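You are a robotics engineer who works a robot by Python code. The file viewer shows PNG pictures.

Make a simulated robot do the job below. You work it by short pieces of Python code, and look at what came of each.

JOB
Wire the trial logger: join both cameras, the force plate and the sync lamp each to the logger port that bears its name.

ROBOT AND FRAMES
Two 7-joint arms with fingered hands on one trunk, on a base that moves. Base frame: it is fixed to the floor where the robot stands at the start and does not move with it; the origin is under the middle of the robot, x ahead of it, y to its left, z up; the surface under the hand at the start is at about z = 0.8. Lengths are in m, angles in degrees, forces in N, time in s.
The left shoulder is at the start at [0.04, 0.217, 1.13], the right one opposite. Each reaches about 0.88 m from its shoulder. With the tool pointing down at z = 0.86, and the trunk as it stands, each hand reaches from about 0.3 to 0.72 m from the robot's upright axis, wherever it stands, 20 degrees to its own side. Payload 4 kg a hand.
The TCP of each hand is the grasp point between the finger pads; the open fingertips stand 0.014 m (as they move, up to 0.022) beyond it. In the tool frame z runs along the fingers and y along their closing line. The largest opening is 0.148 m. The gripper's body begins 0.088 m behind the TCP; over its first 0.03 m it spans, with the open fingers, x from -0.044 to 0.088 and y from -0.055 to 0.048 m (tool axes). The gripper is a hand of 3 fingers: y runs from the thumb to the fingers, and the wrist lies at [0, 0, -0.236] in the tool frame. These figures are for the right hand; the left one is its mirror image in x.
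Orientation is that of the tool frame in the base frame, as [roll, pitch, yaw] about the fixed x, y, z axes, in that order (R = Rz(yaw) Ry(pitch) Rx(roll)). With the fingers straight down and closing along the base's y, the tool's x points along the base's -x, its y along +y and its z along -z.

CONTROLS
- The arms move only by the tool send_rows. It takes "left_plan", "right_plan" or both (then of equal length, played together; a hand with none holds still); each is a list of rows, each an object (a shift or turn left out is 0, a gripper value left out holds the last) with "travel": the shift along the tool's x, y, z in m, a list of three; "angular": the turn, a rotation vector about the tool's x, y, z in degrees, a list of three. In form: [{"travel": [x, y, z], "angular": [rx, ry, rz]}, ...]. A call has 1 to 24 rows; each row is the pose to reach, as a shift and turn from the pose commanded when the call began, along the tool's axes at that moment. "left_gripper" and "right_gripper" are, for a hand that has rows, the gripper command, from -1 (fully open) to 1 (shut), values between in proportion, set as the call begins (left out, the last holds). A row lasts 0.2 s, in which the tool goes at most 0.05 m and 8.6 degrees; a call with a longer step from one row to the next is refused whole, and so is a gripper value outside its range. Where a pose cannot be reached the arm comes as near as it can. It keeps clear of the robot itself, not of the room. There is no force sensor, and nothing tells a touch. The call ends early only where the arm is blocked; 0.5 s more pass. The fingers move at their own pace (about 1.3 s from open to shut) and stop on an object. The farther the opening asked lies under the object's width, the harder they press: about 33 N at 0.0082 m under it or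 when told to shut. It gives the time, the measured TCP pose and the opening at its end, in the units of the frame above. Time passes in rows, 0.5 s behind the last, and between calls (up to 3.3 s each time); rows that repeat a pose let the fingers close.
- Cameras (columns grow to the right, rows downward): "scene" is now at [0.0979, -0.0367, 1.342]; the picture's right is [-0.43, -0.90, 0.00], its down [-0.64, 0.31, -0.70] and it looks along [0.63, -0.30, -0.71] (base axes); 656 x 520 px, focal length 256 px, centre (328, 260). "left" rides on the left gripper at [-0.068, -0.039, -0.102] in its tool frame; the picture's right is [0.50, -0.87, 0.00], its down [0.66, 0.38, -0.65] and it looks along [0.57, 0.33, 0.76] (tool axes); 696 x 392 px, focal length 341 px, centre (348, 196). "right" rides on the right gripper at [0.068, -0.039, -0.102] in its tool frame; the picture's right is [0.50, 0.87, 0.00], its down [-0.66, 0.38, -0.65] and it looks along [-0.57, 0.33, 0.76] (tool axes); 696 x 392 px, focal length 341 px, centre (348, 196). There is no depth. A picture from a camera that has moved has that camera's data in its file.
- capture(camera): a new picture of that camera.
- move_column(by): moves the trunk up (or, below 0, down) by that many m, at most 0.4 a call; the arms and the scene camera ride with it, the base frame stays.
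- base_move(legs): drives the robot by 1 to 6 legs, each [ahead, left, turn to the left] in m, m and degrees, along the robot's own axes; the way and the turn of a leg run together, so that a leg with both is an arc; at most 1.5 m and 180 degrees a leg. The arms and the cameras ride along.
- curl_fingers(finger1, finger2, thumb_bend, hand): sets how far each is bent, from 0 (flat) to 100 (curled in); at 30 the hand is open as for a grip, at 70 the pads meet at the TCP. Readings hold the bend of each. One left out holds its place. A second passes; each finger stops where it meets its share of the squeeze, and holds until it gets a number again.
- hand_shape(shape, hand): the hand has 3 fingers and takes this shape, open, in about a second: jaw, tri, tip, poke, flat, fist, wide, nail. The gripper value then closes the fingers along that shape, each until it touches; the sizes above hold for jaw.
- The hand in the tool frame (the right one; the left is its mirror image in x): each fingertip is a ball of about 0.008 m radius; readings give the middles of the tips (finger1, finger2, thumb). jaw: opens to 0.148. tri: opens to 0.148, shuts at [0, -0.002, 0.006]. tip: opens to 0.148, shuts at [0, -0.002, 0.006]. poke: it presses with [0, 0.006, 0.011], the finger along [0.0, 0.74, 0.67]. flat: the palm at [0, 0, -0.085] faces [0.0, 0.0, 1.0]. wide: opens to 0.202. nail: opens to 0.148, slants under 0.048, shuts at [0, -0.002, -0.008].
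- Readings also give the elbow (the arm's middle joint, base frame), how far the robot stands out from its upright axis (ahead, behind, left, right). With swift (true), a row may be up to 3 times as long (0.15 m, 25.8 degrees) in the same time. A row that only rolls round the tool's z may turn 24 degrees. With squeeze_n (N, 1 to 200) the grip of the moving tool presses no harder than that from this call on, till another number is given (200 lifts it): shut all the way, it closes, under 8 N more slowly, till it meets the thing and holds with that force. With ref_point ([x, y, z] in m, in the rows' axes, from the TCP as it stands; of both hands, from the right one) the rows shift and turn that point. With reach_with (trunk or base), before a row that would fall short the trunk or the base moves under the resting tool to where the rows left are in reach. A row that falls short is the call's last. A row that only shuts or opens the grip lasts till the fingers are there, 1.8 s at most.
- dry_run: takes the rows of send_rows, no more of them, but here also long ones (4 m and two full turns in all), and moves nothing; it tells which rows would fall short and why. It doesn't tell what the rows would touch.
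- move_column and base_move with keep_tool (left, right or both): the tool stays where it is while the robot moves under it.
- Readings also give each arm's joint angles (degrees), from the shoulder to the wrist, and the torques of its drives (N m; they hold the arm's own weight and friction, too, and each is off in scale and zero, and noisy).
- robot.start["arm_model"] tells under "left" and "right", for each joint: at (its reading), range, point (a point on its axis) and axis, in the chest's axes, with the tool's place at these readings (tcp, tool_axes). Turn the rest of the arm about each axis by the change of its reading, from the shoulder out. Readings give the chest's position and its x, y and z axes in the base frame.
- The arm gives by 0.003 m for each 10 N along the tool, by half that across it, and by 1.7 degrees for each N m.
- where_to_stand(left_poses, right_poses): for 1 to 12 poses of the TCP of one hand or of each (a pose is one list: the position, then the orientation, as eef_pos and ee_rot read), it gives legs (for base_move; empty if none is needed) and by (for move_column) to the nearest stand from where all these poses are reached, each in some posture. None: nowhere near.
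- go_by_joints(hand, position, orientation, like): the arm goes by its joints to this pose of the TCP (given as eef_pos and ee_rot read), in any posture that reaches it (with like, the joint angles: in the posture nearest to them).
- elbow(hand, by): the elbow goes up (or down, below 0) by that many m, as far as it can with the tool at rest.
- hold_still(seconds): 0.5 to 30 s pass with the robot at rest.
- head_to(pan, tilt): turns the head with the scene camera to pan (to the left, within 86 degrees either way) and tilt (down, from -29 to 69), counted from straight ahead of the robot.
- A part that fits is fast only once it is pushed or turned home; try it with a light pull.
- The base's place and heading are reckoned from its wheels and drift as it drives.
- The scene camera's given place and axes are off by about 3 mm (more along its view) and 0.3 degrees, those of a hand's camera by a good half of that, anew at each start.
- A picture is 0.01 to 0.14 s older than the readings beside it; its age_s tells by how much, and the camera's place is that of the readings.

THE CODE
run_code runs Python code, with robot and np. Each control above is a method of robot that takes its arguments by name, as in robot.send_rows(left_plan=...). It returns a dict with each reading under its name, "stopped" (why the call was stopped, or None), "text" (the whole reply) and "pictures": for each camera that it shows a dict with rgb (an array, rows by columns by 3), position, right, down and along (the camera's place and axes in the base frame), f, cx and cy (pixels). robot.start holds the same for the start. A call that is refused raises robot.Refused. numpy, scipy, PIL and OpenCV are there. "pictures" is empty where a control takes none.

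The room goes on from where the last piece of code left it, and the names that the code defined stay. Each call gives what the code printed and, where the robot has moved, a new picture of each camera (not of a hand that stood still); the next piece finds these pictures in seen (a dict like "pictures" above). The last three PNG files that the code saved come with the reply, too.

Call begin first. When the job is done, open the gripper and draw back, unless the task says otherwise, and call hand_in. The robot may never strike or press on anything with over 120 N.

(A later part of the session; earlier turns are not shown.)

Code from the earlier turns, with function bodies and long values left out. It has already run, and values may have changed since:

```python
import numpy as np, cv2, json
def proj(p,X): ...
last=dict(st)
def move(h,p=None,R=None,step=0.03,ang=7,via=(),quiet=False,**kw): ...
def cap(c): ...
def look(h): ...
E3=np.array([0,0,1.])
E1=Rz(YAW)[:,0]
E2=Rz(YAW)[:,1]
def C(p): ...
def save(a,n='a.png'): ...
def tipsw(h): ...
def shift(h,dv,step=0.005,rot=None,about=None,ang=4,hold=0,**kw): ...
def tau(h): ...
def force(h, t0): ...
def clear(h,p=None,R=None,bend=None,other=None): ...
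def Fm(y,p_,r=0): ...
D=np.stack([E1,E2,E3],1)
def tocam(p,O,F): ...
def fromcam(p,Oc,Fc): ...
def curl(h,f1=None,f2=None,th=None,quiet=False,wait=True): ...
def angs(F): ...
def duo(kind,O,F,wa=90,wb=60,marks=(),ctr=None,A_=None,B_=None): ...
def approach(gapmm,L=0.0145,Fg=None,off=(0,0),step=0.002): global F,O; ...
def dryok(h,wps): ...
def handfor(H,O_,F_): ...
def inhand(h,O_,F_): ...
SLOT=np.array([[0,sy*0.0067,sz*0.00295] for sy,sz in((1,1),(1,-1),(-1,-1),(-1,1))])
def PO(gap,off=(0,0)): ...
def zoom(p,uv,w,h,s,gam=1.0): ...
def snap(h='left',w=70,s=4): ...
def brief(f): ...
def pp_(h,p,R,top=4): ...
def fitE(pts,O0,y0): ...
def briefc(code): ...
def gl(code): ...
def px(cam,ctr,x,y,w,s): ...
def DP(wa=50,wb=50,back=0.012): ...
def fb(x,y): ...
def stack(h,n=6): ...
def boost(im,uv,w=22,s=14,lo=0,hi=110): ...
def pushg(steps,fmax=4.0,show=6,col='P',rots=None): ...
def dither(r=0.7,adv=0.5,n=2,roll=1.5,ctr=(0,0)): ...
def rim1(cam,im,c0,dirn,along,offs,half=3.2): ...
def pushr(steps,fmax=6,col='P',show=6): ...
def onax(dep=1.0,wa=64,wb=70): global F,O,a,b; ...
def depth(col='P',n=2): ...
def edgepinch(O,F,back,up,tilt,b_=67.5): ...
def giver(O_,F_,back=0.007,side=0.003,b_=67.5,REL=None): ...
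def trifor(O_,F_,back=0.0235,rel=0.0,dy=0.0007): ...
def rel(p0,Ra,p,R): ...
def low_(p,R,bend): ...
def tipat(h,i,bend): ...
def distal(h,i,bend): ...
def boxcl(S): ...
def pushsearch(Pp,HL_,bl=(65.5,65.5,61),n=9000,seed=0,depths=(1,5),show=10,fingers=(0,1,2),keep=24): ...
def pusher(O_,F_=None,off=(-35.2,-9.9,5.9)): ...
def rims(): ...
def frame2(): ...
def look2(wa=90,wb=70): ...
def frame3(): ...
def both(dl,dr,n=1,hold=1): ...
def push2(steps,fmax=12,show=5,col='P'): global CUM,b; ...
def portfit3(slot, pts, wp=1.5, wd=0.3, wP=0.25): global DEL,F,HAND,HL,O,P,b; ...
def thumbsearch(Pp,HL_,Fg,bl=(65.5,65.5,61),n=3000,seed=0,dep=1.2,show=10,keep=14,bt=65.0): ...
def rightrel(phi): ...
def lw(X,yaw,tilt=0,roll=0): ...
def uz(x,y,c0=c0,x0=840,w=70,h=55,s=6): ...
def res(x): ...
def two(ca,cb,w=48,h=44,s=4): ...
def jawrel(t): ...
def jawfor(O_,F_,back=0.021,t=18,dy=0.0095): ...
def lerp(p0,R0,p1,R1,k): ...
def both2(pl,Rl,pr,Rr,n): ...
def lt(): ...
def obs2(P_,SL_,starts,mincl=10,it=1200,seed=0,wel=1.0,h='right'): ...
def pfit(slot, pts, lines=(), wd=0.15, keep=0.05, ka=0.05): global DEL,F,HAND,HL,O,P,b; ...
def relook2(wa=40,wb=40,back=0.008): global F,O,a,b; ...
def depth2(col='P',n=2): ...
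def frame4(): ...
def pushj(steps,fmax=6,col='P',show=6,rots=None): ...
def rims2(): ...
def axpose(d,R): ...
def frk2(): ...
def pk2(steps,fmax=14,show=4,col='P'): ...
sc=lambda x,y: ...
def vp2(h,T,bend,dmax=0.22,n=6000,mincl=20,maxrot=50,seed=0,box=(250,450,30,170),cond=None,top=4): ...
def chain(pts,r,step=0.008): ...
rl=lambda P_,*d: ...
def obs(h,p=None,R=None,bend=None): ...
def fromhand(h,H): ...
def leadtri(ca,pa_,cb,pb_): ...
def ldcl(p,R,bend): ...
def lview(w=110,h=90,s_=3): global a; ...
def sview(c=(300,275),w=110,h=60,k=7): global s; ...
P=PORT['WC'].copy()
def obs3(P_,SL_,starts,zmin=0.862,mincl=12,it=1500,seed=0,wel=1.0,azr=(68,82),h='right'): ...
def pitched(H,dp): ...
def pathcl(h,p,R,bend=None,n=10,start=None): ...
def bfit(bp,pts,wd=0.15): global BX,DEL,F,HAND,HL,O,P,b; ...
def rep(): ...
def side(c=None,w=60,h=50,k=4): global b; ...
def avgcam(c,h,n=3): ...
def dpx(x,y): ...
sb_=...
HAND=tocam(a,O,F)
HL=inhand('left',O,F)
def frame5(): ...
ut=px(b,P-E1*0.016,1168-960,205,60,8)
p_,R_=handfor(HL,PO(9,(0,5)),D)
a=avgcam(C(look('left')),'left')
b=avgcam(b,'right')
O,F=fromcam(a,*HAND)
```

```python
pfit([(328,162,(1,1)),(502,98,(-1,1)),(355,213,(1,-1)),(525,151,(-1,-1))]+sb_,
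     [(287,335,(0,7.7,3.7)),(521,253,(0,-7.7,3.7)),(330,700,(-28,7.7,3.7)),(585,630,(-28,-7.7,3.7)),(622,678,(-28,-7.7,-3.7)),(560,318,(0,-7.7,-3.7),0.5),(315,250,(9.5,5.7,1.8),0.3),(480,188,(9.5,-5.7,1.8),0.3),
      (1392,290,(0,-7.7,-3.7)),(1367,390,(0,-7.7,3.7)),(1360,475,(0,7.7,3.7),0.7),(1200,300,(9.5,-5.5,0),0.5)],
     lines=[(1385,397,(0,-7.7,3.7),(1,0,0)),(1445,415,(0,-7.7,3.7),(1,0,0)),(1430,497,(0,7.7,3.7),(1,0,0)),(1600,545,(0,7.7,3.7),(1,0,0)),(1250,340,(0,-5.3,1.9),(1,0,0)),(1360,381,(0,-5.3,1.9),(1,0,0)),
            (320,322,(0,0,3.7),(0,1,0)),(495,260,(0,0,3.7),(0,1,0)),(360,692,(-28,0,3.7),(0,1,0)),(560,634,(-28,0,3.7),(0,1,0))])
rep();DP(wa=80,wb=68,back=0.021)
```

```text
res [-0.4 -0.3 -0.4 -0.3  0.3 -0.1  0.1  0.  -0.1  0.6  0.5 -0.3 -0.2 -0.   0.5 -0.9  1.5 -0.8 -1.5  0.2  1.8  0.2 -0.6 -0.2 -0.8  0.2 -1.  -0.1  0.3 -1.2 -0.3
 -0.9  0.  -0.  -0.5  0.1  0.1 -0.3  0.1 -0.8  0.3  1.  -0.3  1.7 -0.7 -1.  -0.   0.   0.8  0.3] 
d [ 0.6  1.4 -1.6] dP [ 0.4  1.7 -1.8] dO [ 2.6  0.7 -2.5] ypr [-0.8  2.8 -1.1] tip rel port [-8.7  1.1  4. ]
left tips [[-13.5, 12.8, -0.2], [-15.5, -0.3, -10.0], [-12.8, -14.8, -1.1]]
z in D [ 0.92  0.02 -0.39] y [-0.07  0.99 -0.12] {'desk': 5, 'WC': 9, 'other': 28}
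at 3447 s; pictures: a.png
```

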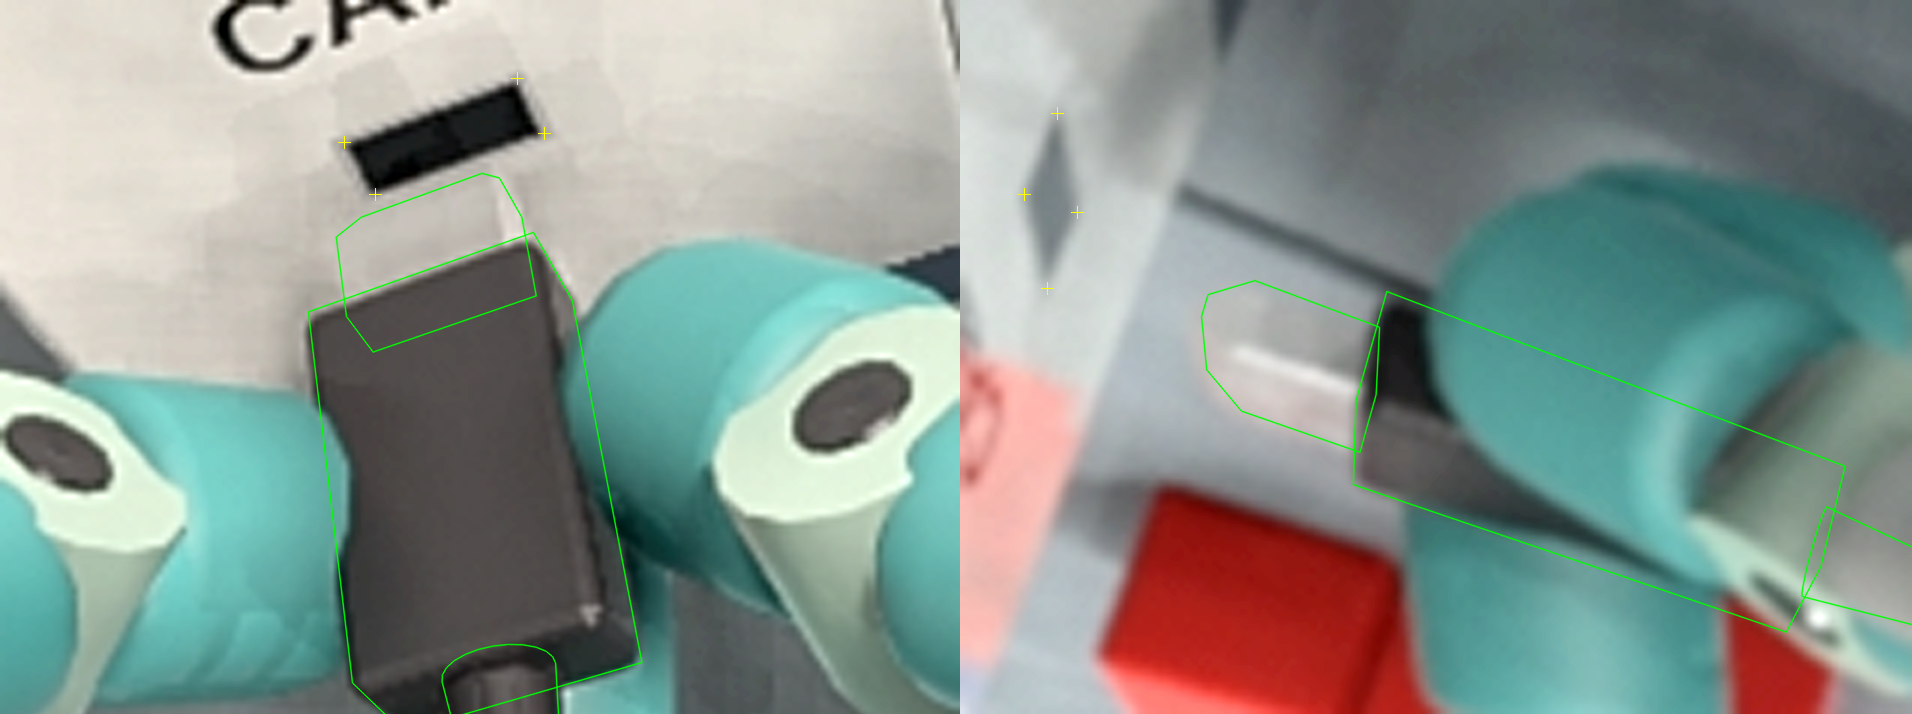

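```python
F=Fm(-0.8,3.5,-1.1);HAND=tocam(a,O,F);HL=inhand('left',O,F)
t0=tau('left')
approach(3,L=0.0098,Fg=D);print(np.round(force('left',t0),1),clear('left'));lt()
relook2(40,40,0.006);print(np.round((O+F[:,0]*0.0095-P)@D*1e3,1),angs(F),'depth',depth2('B'))
```

```text
move [ 5.4 -1.1 -4.1] [1.1 3.5 0.8]
[-1.4  0.5  1.2] {'desk': 5, 'WC': 15, 'other': 25}
   L [69.0, 70.0, 66.0] [[-3.8, 14.7, 3.9], [7.7, 3.1, 5.7], [0.6, -12.5, 4.4]]
[-3.4 -1.4  1. ] [-0.1615  0.308  -0.0427] depth -2.4
at 3449 s; pictures: scene, left, a.png
```

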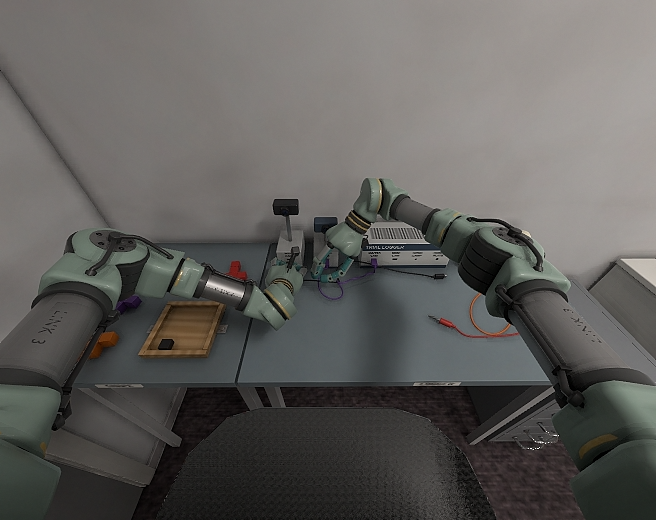

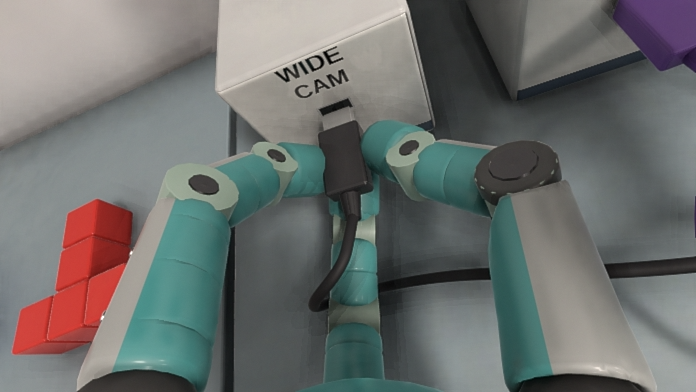

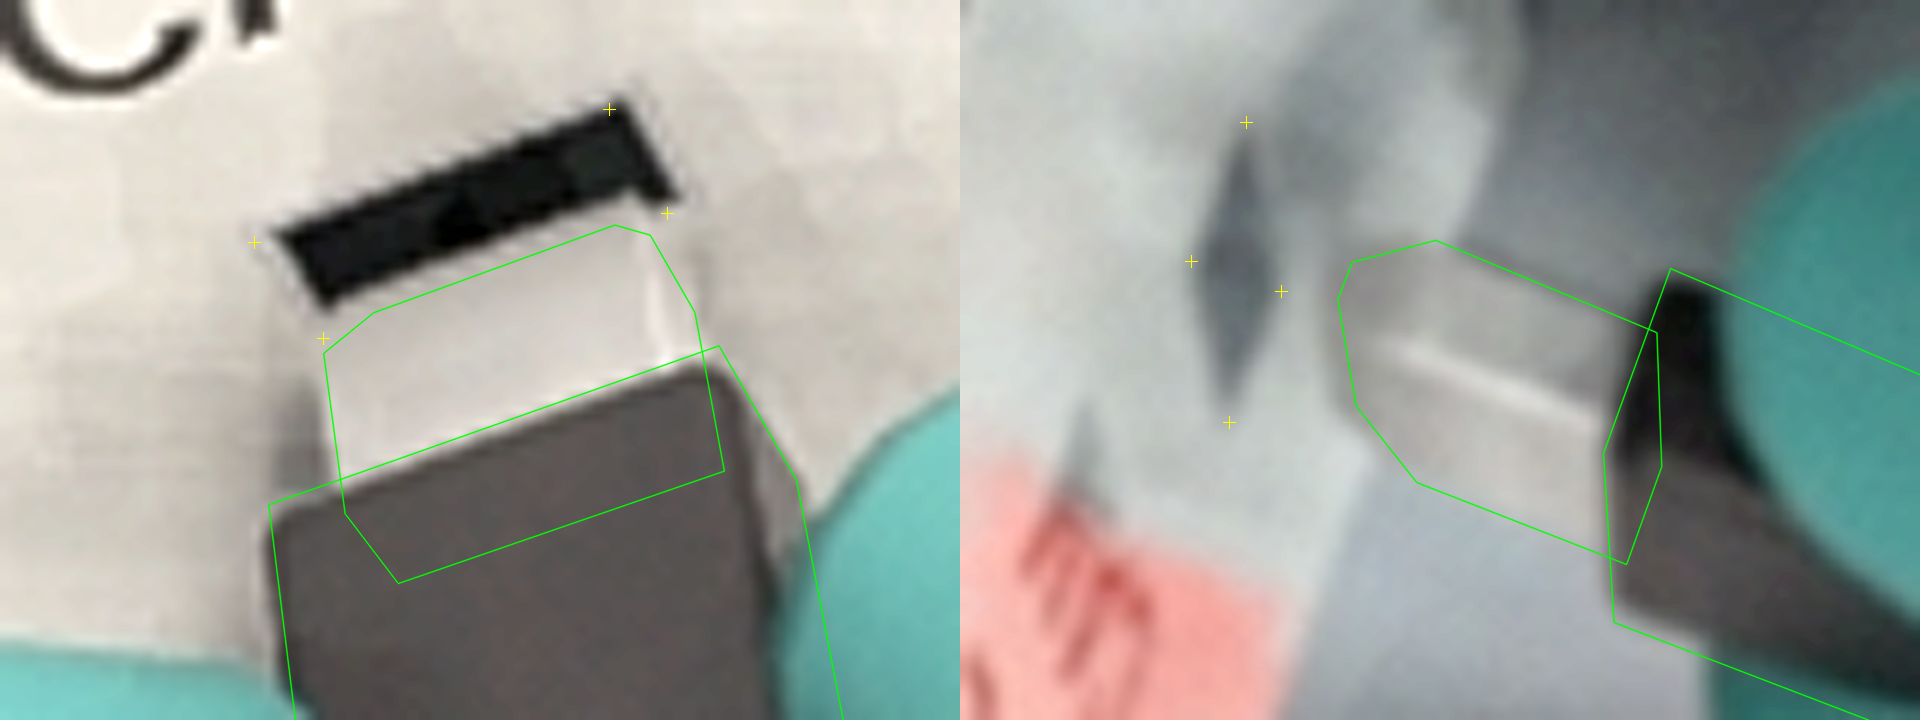

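```python
shift('left',D@np.array([1.5,0.8,-0.7])*1e-3,step=0.0015,rot=-E1*1.0,about=P,hold=1);print(np.round(force('left',t0),1))
relook2(40,40,0.005);print(np.round((O+F[:,0]*0.0095-P)@D*1e3,1),angs(F),'depth',depth2('B'))
```

```text
[-1.9  0.1  1.2]
[-0.2  0.2  0.1] [-0.2388  0.3314 -1.0121] depth -1.1
at 3450 s; pictures: scene, a.png
```

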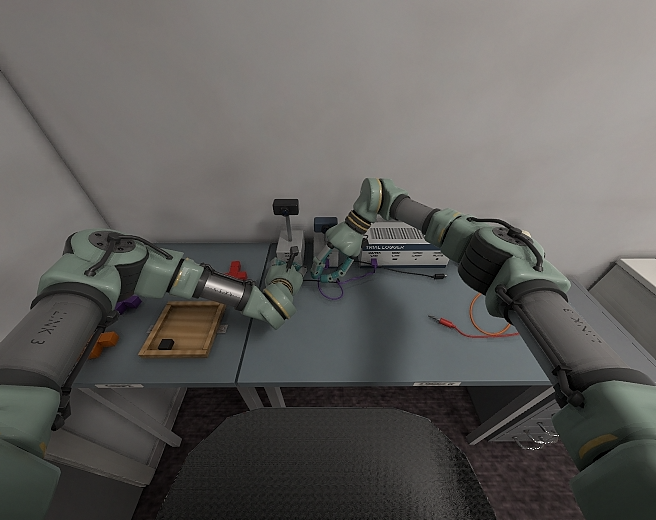

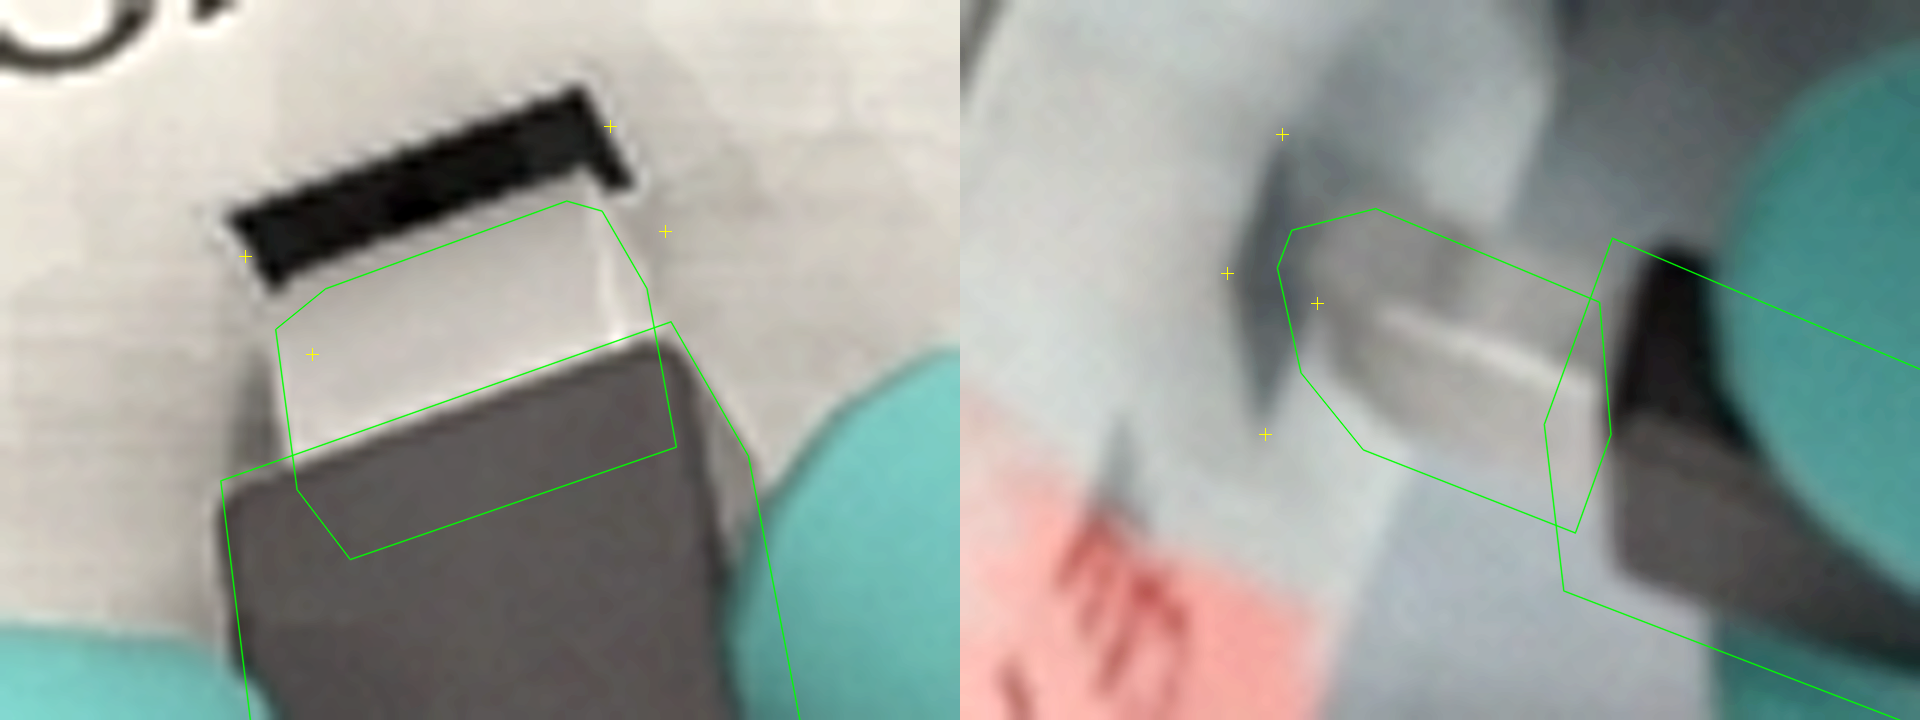

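```python
shift('left',D@np.array([0.8,0.1,1.0])*1e-3,step=0.0015,hold=1);print(np.round(force('left',t0),1))
relook2(40,40,0.005);print(np.round((O+F[:,0]*0.0095-P)@D*1e3,1),angs(F),'depth',depth2('B'))
```

```text
[ 1.1 -0.1 -0.5]
[-0.5  0.8 -0. ] [-0.0879  0.2243 -1.0121] depth 0.3
at 3452 s; pictures: scene, a.png
```

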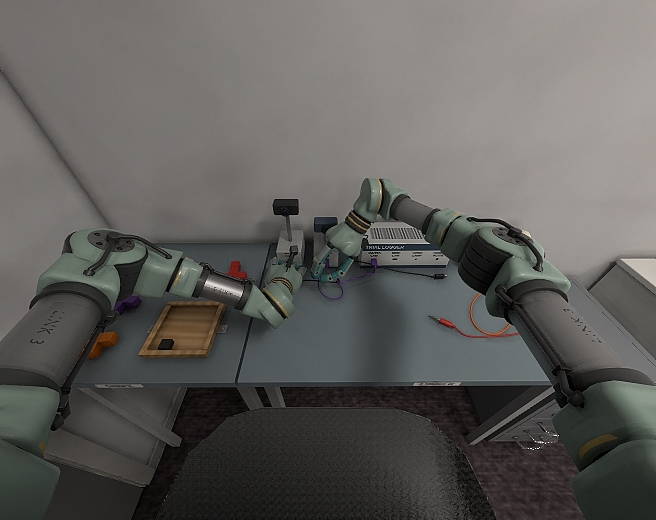

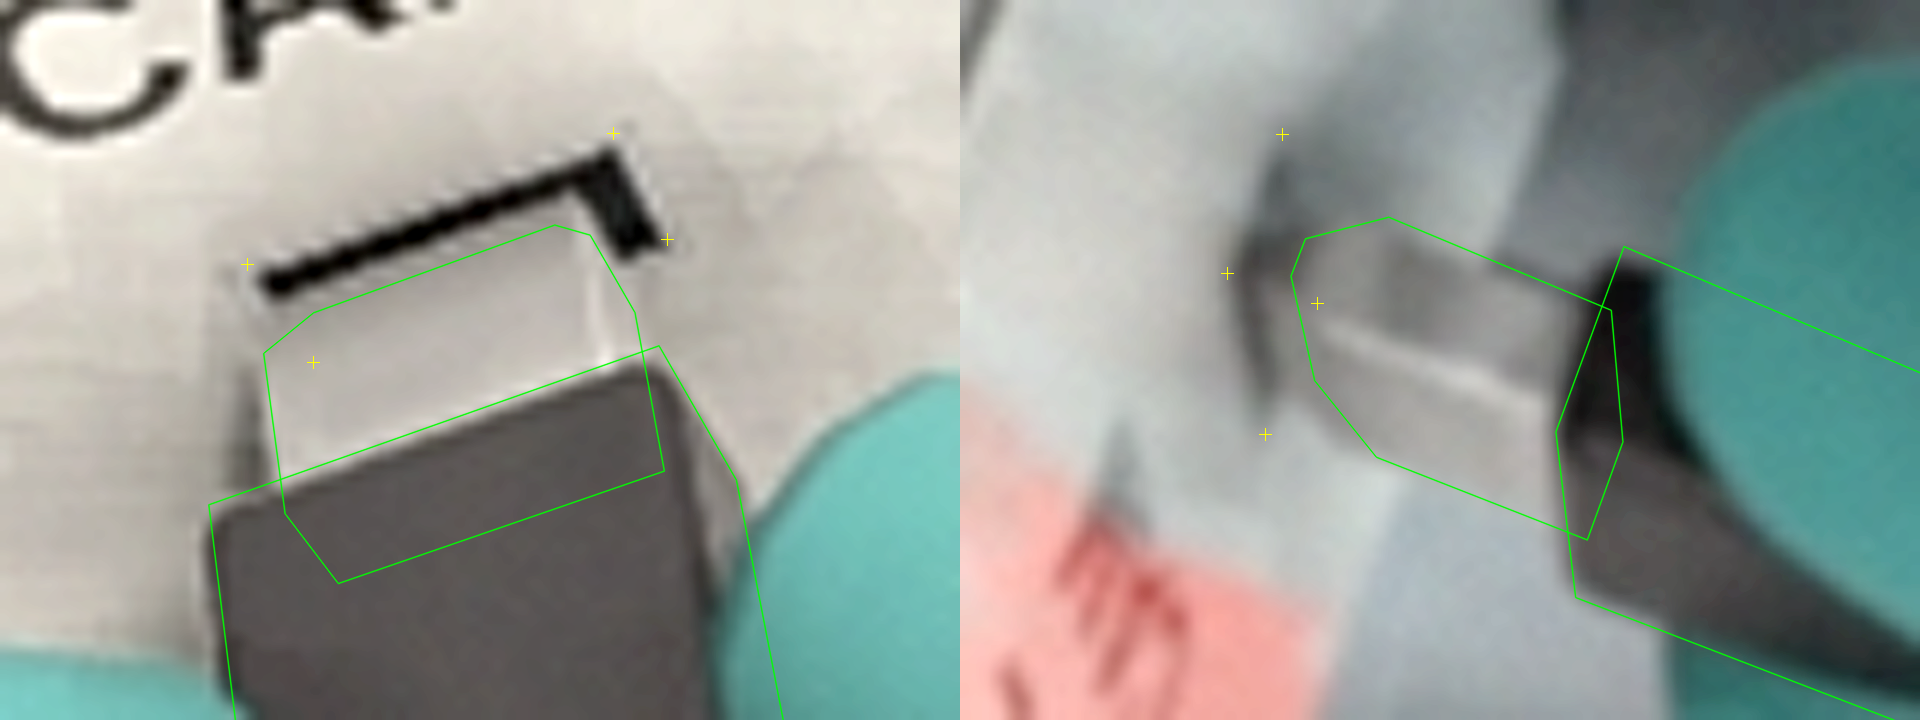

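```python
def frame5(c=(340,140)):
    l_=C(look('left')); r_=dict(b); r_['rgb']=cap('right')['rgb']
    A_=zoom(l_,c,40,56,5,gam=0.8)
    B_=zoom(r_,proj(r_,P-E1*0.007),40,30,5,gam=0.6)[::-1,::-1]
    return np.vstack([A_,B_])
def pu(steps,fmax=8,c=(340,140),show=4):
    ims=[]
    for d_ in steps:
        shift('left',D@np.array(d_,float)*1e-3,step=0.0015,hold=1);ims.append(frame5(c));F_=force('left',t0)
        print('F',np.round(F_,1),np.round(np.array(last['left_fingertips'])*1e3,1).tolist())
        if np.linalg.norm(F_)>fmax or last.get('stopped'): break
    save(np.hstack(ims[-show:]),'a.png')
t0=tau('left');pu([(0.3,-0.7,0),(1,0,0),(1,0,0)],fmax=7)
```

```text
F [-0.4  0.3  0.2] [[-3.8, 14.7, 3.9], [7.7, 3.1, 5.7], [0.6, -12.5, 4.4]]
F [ 0.8 -0.  -0.9] [[-3.6, 15.5, 4.3], [7.7, 3.1, 5.7], [0.6, -12.5, 4.4]]
F [-3.   0.1  0.6] [[-3.6, 15.5, 4.3], [7.7, 3.1, 5.7], [0.6, -12.5, 4.4]]
at 3455 s; pictures: scene, a.png
```

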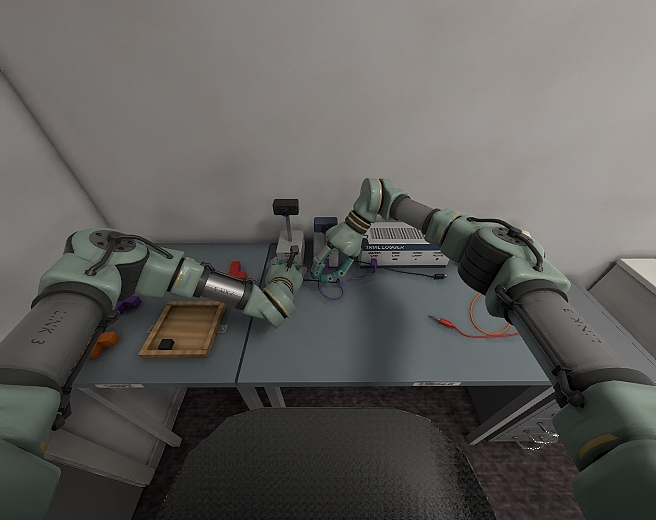

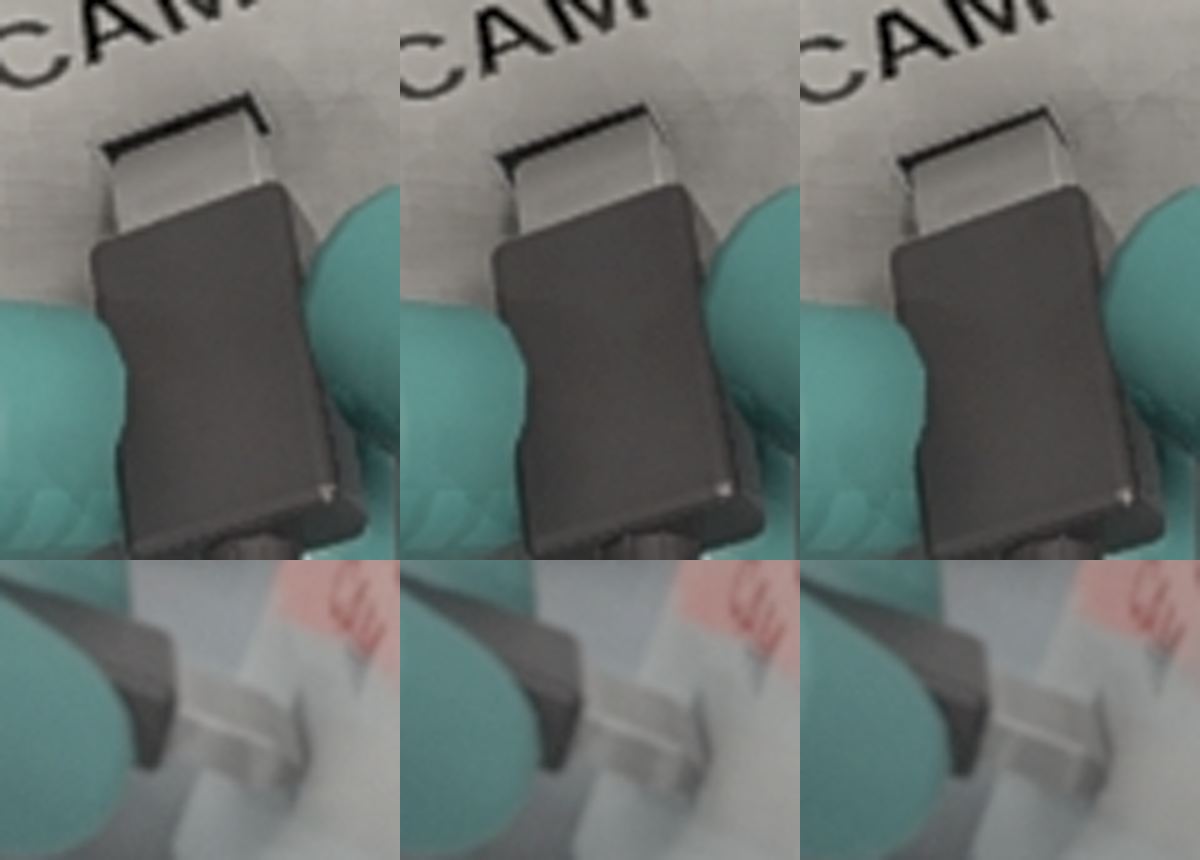

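```python
pu([(1,0.35,0),(1,0,0),(1,0,0),(1,0,0)],fmax=10.5)
```

```text
F [-1.7 -0.1 -0.9] [[-2.7, 16.1, 3.4], [7.7, 3.1, 5.7], [0.6, -12.5, 4.4]]
F [-3.2 -0.6 -0.3] [[-2.7, 16.1, 3.4], [7.6, 3.2, 6.6], [0.6, -12.5, 4.4]]
F [-4.7 -0.2  0.3] [[-2.7, 16.1, 3.4], [7.6, 3.2, 6.6], [0.6, -12.5, 4.4]]
F [-5.3 -0.5 -0.2] [[-3.2, 16.6, 3.1], [7.6, 3.2, 6.6], [0.6, -12.5, 4.4]]
at 3459 s; pictures: scene, a.png
```

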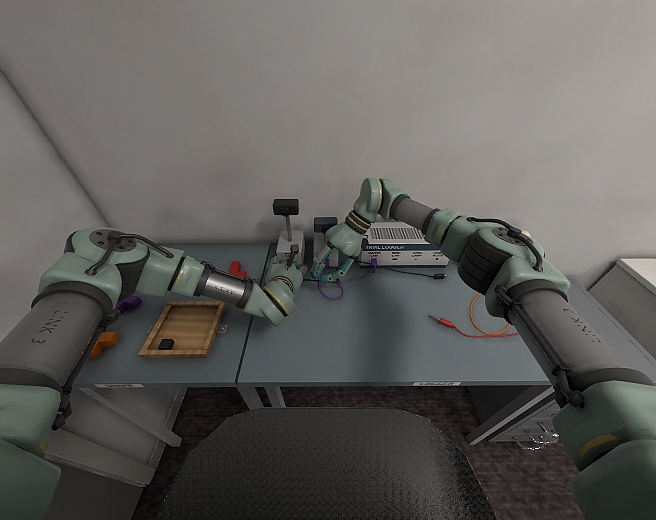

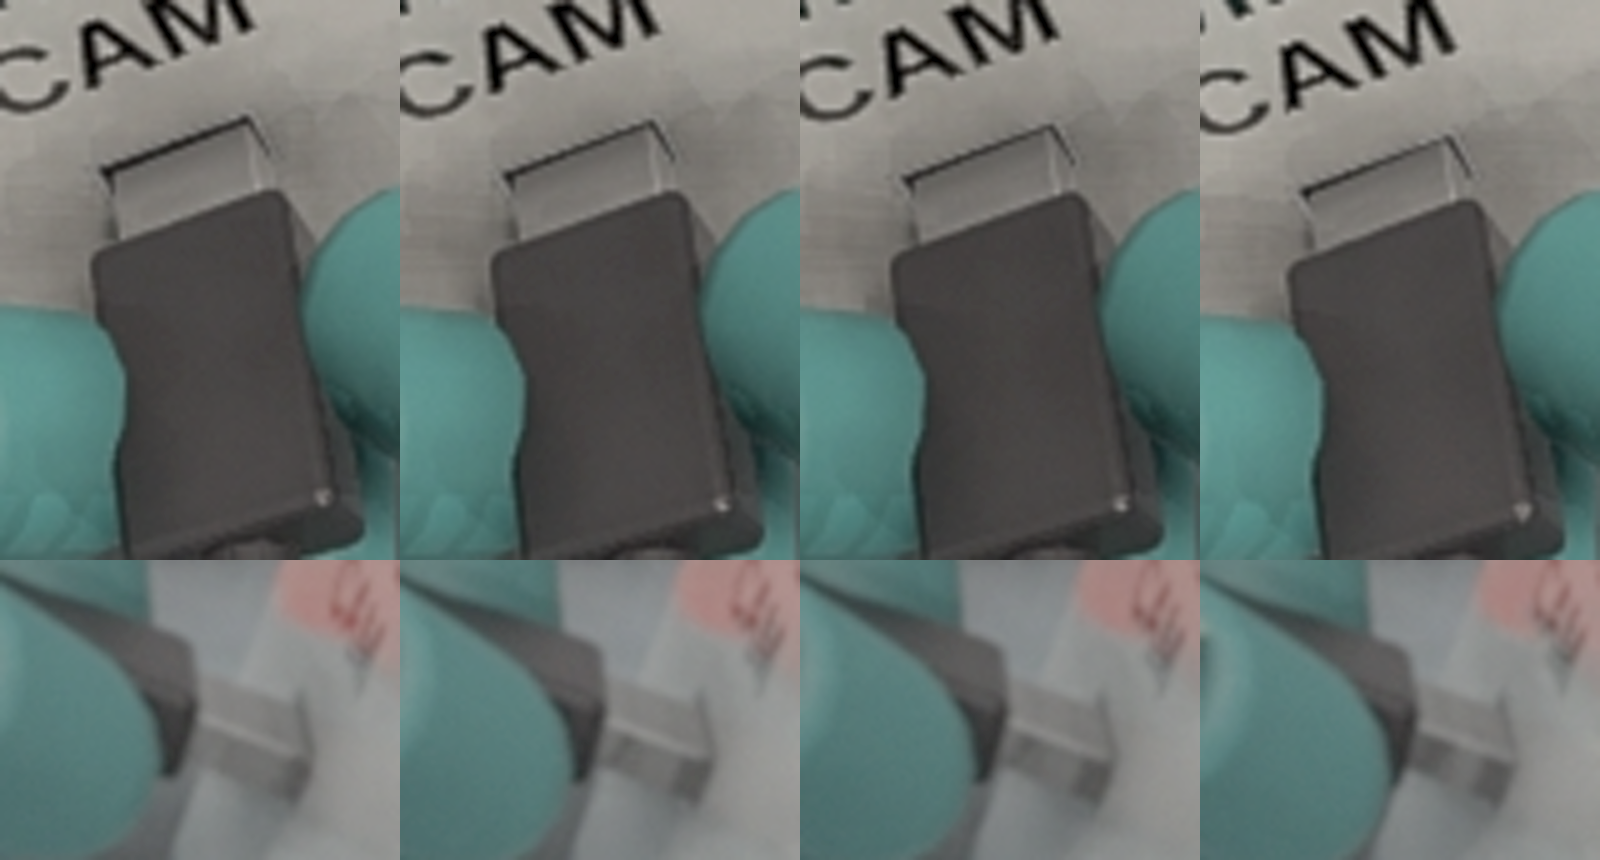

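```python
pu([(1,0,0),(1,0,0)],fmax=11.5)
```

```text
F [-6.7  0.1 -0.1] [[-3.2, 16.6, 3.1], [7.6, 3.2, 6.6], [-0.2, -10.8, 5.1]]
F [-5.9 -0.2 -0.2] [[-3.2, 16.6, 3.1], [7.6, 3.2, 6.6], [-0.2, -10.8, 5.1]]
at 3461 s; pictures: scene, a.png
```

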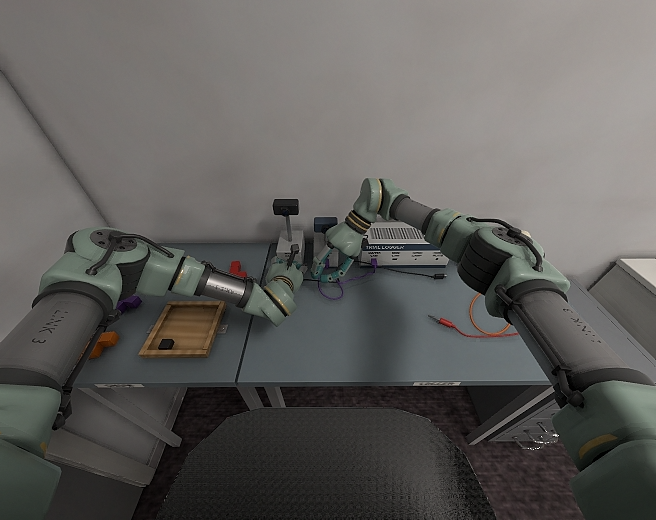

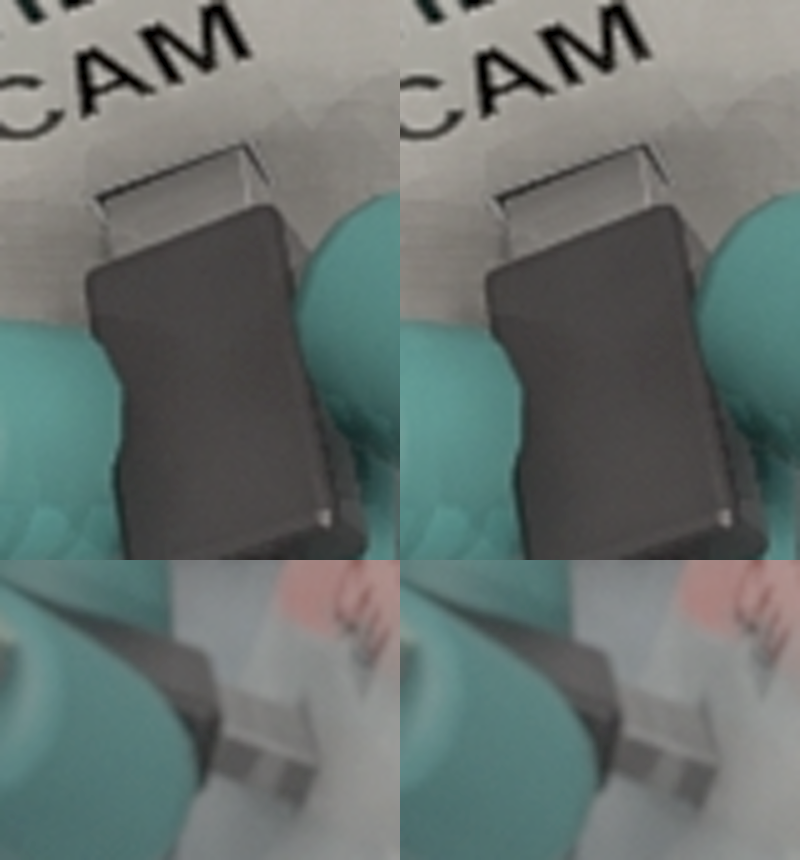

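```python
pu([(1,0,0),(1,0,0)],fmax=12)
```

```text
F [-9.7  0.   1.2] [[-1.5, 16.0, 3.1], [7.6, 3.2, 6.6], [-0.2, -10.8, 5.1]]
F [-10.   -1.1   0.5] [[-1.5, 16.0, 3.1], [7.6, 3.2, 6.6], [-0.2, -10.8, 5.1]]
at 3463 s; pictures: scene, a.png
```

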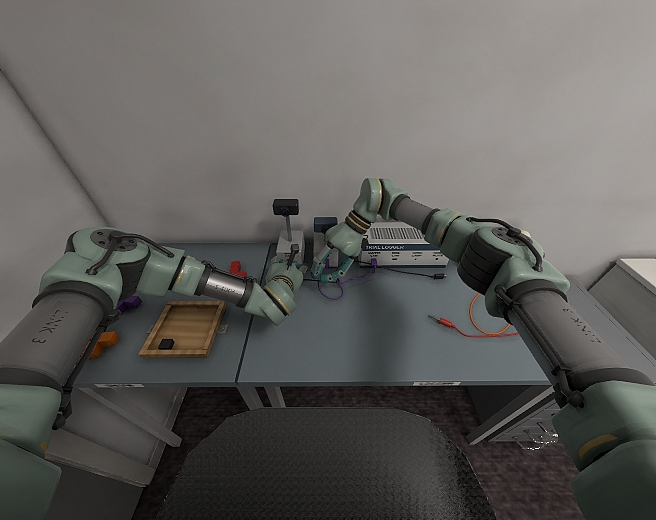

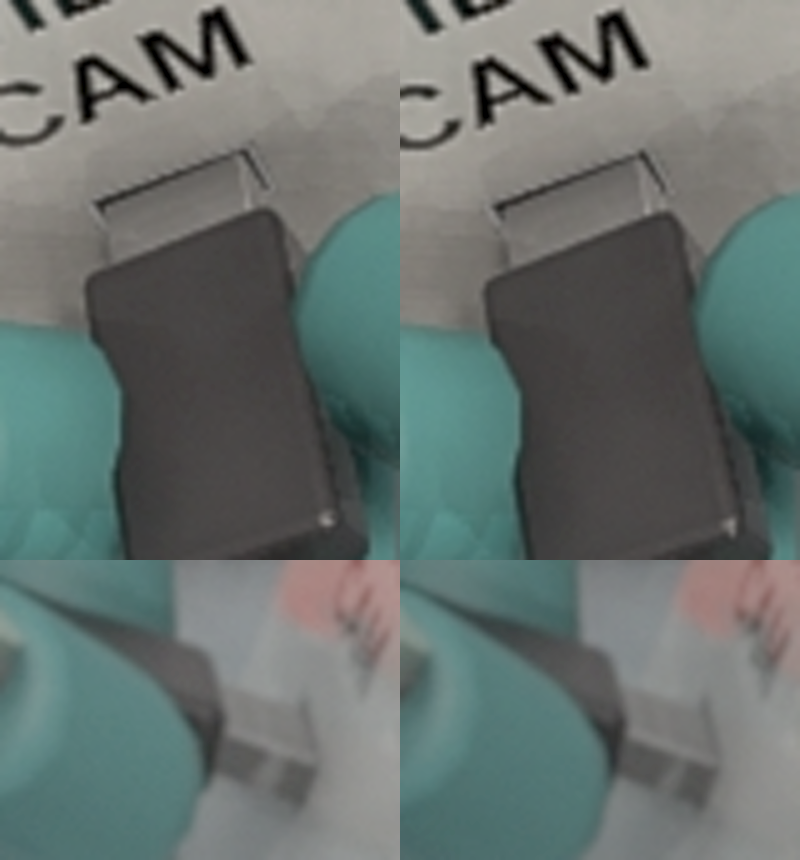

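```python
pu([(1,0,0),(1,0,0)],fmax=14)
```

```text
F [-2.9  2.5 -0.1] [[0.5, 11.6, 0.0], [8.1, 2.4, 8.5], [0.4, -16.1, 7.0]]
F [-5.2 -0.5  0.4] [[1.2, 13.4, -0.3], [9.3, 6.9, 6.3], [-0.3, -13.6, 4.7]]
at 3466 s; pictures: scene, left, a.png
```

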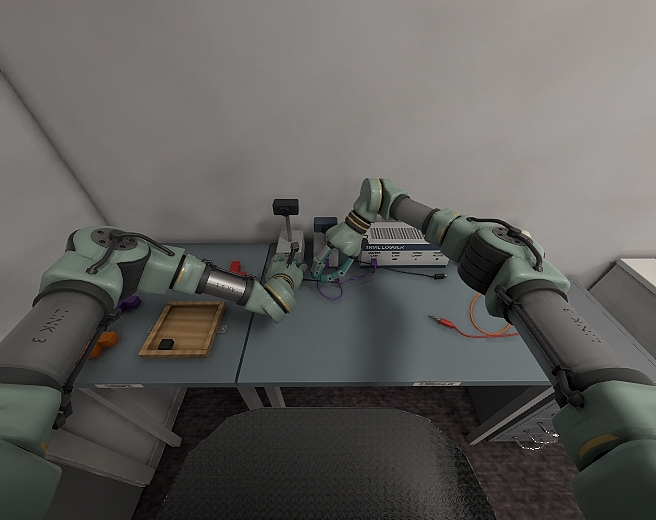

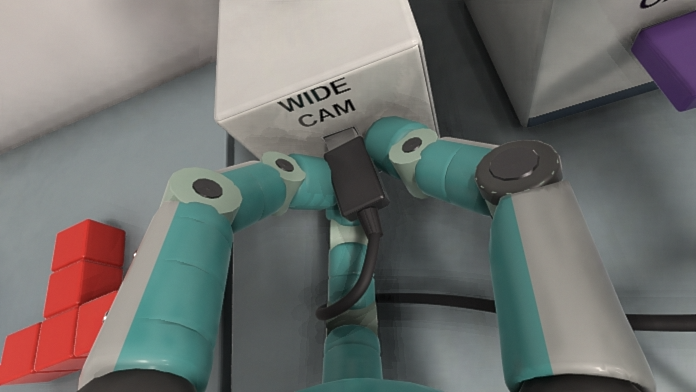

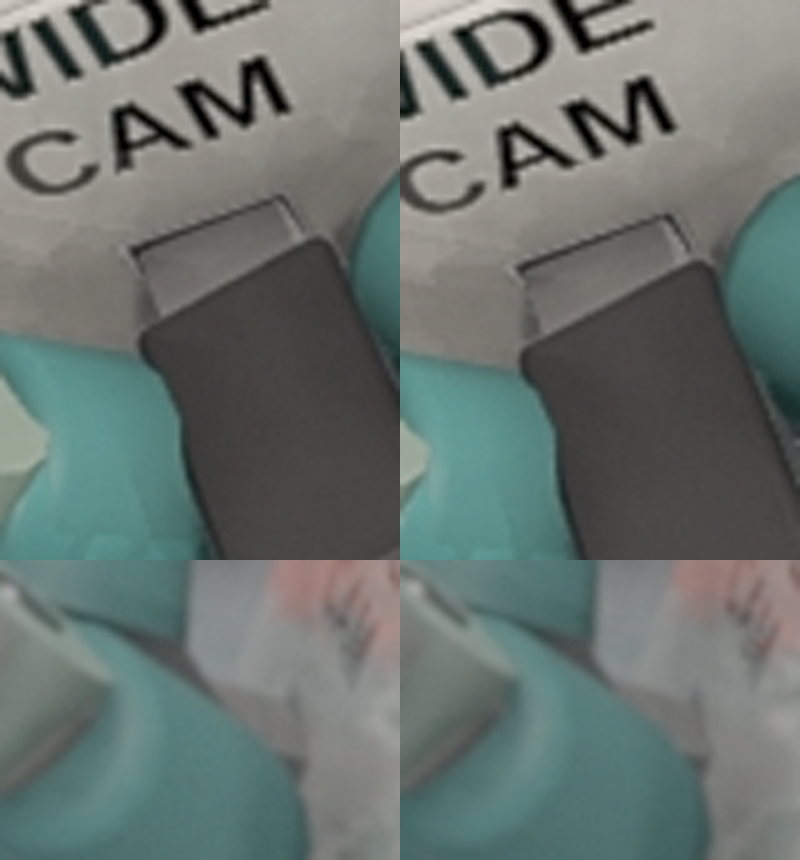

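```python
curl('left',62,68,60);print(np.round(force('left',t0),1),clear('left'))
ims=[frame5((350,165))]
shift('left',-E1*0.003,step=0.0015);ims.append(frame5((350,165)));lt()
save(np.hstack(ims),'a.png')
```

```text
bend [62.0, 68.0, 59.0] tips [[-15.5, 22.9, 1.7], [9.0, 7.5, 7.7], [0.5, -26.0, 4.4]]
[-3.8 -1.2  0.4] {'desk': 4, 'WC': -4, 'other': 28}
   L [62.0, 68.0, 61.0] [[-15.5, 22.9, 1.7], [9.9, 4.9, 6.4], [-0.2, -24.4, 6.2]]
at 3473 s; pictures: scene, left, a.png
```

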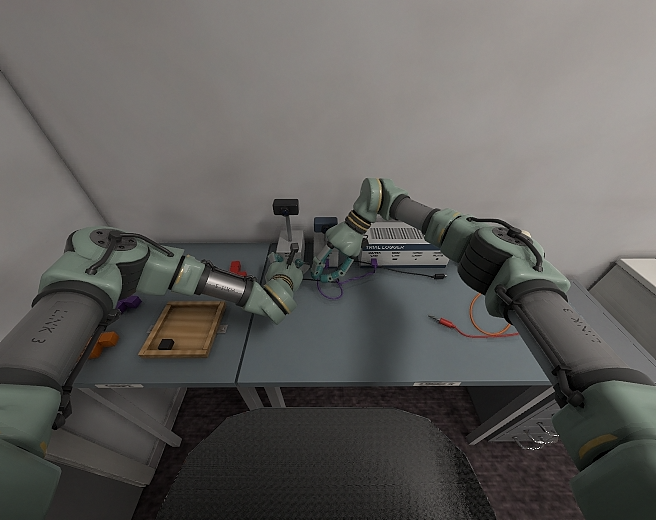

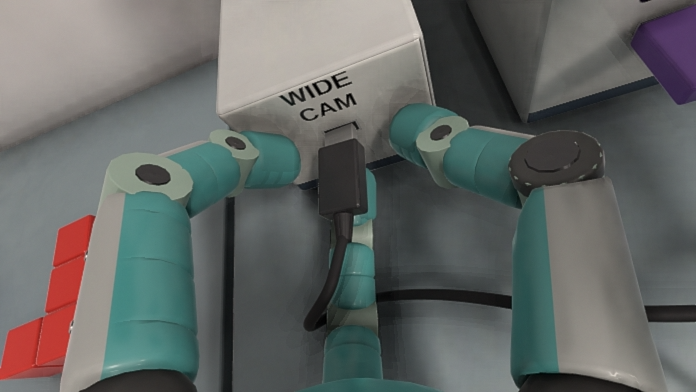

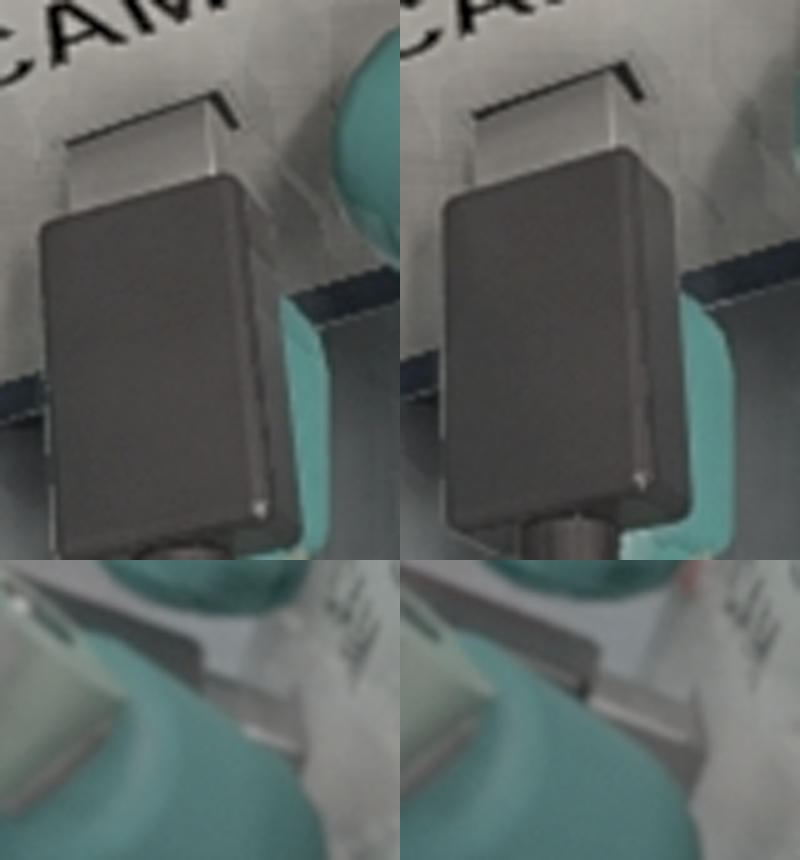

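```python
a=avgcam(C(look('left')),'left');b=avgcam(b,'right');O=P-E1*0.007;F=D.copy();lt()
duo('U',O,F,wa=80,wb=68,marks=list(P+SLOT@D.T)+list(tipsw('left')),ctr=P-E1*0.019)
```

```text
L [62.0, 68.0, 61.0] [[-15.5, 22.9, 1.7], [8.6, 5.9, 5.9], [-0.2, -24.4, 6.2]]
at 3474 s; pictures: scene, a.png
```

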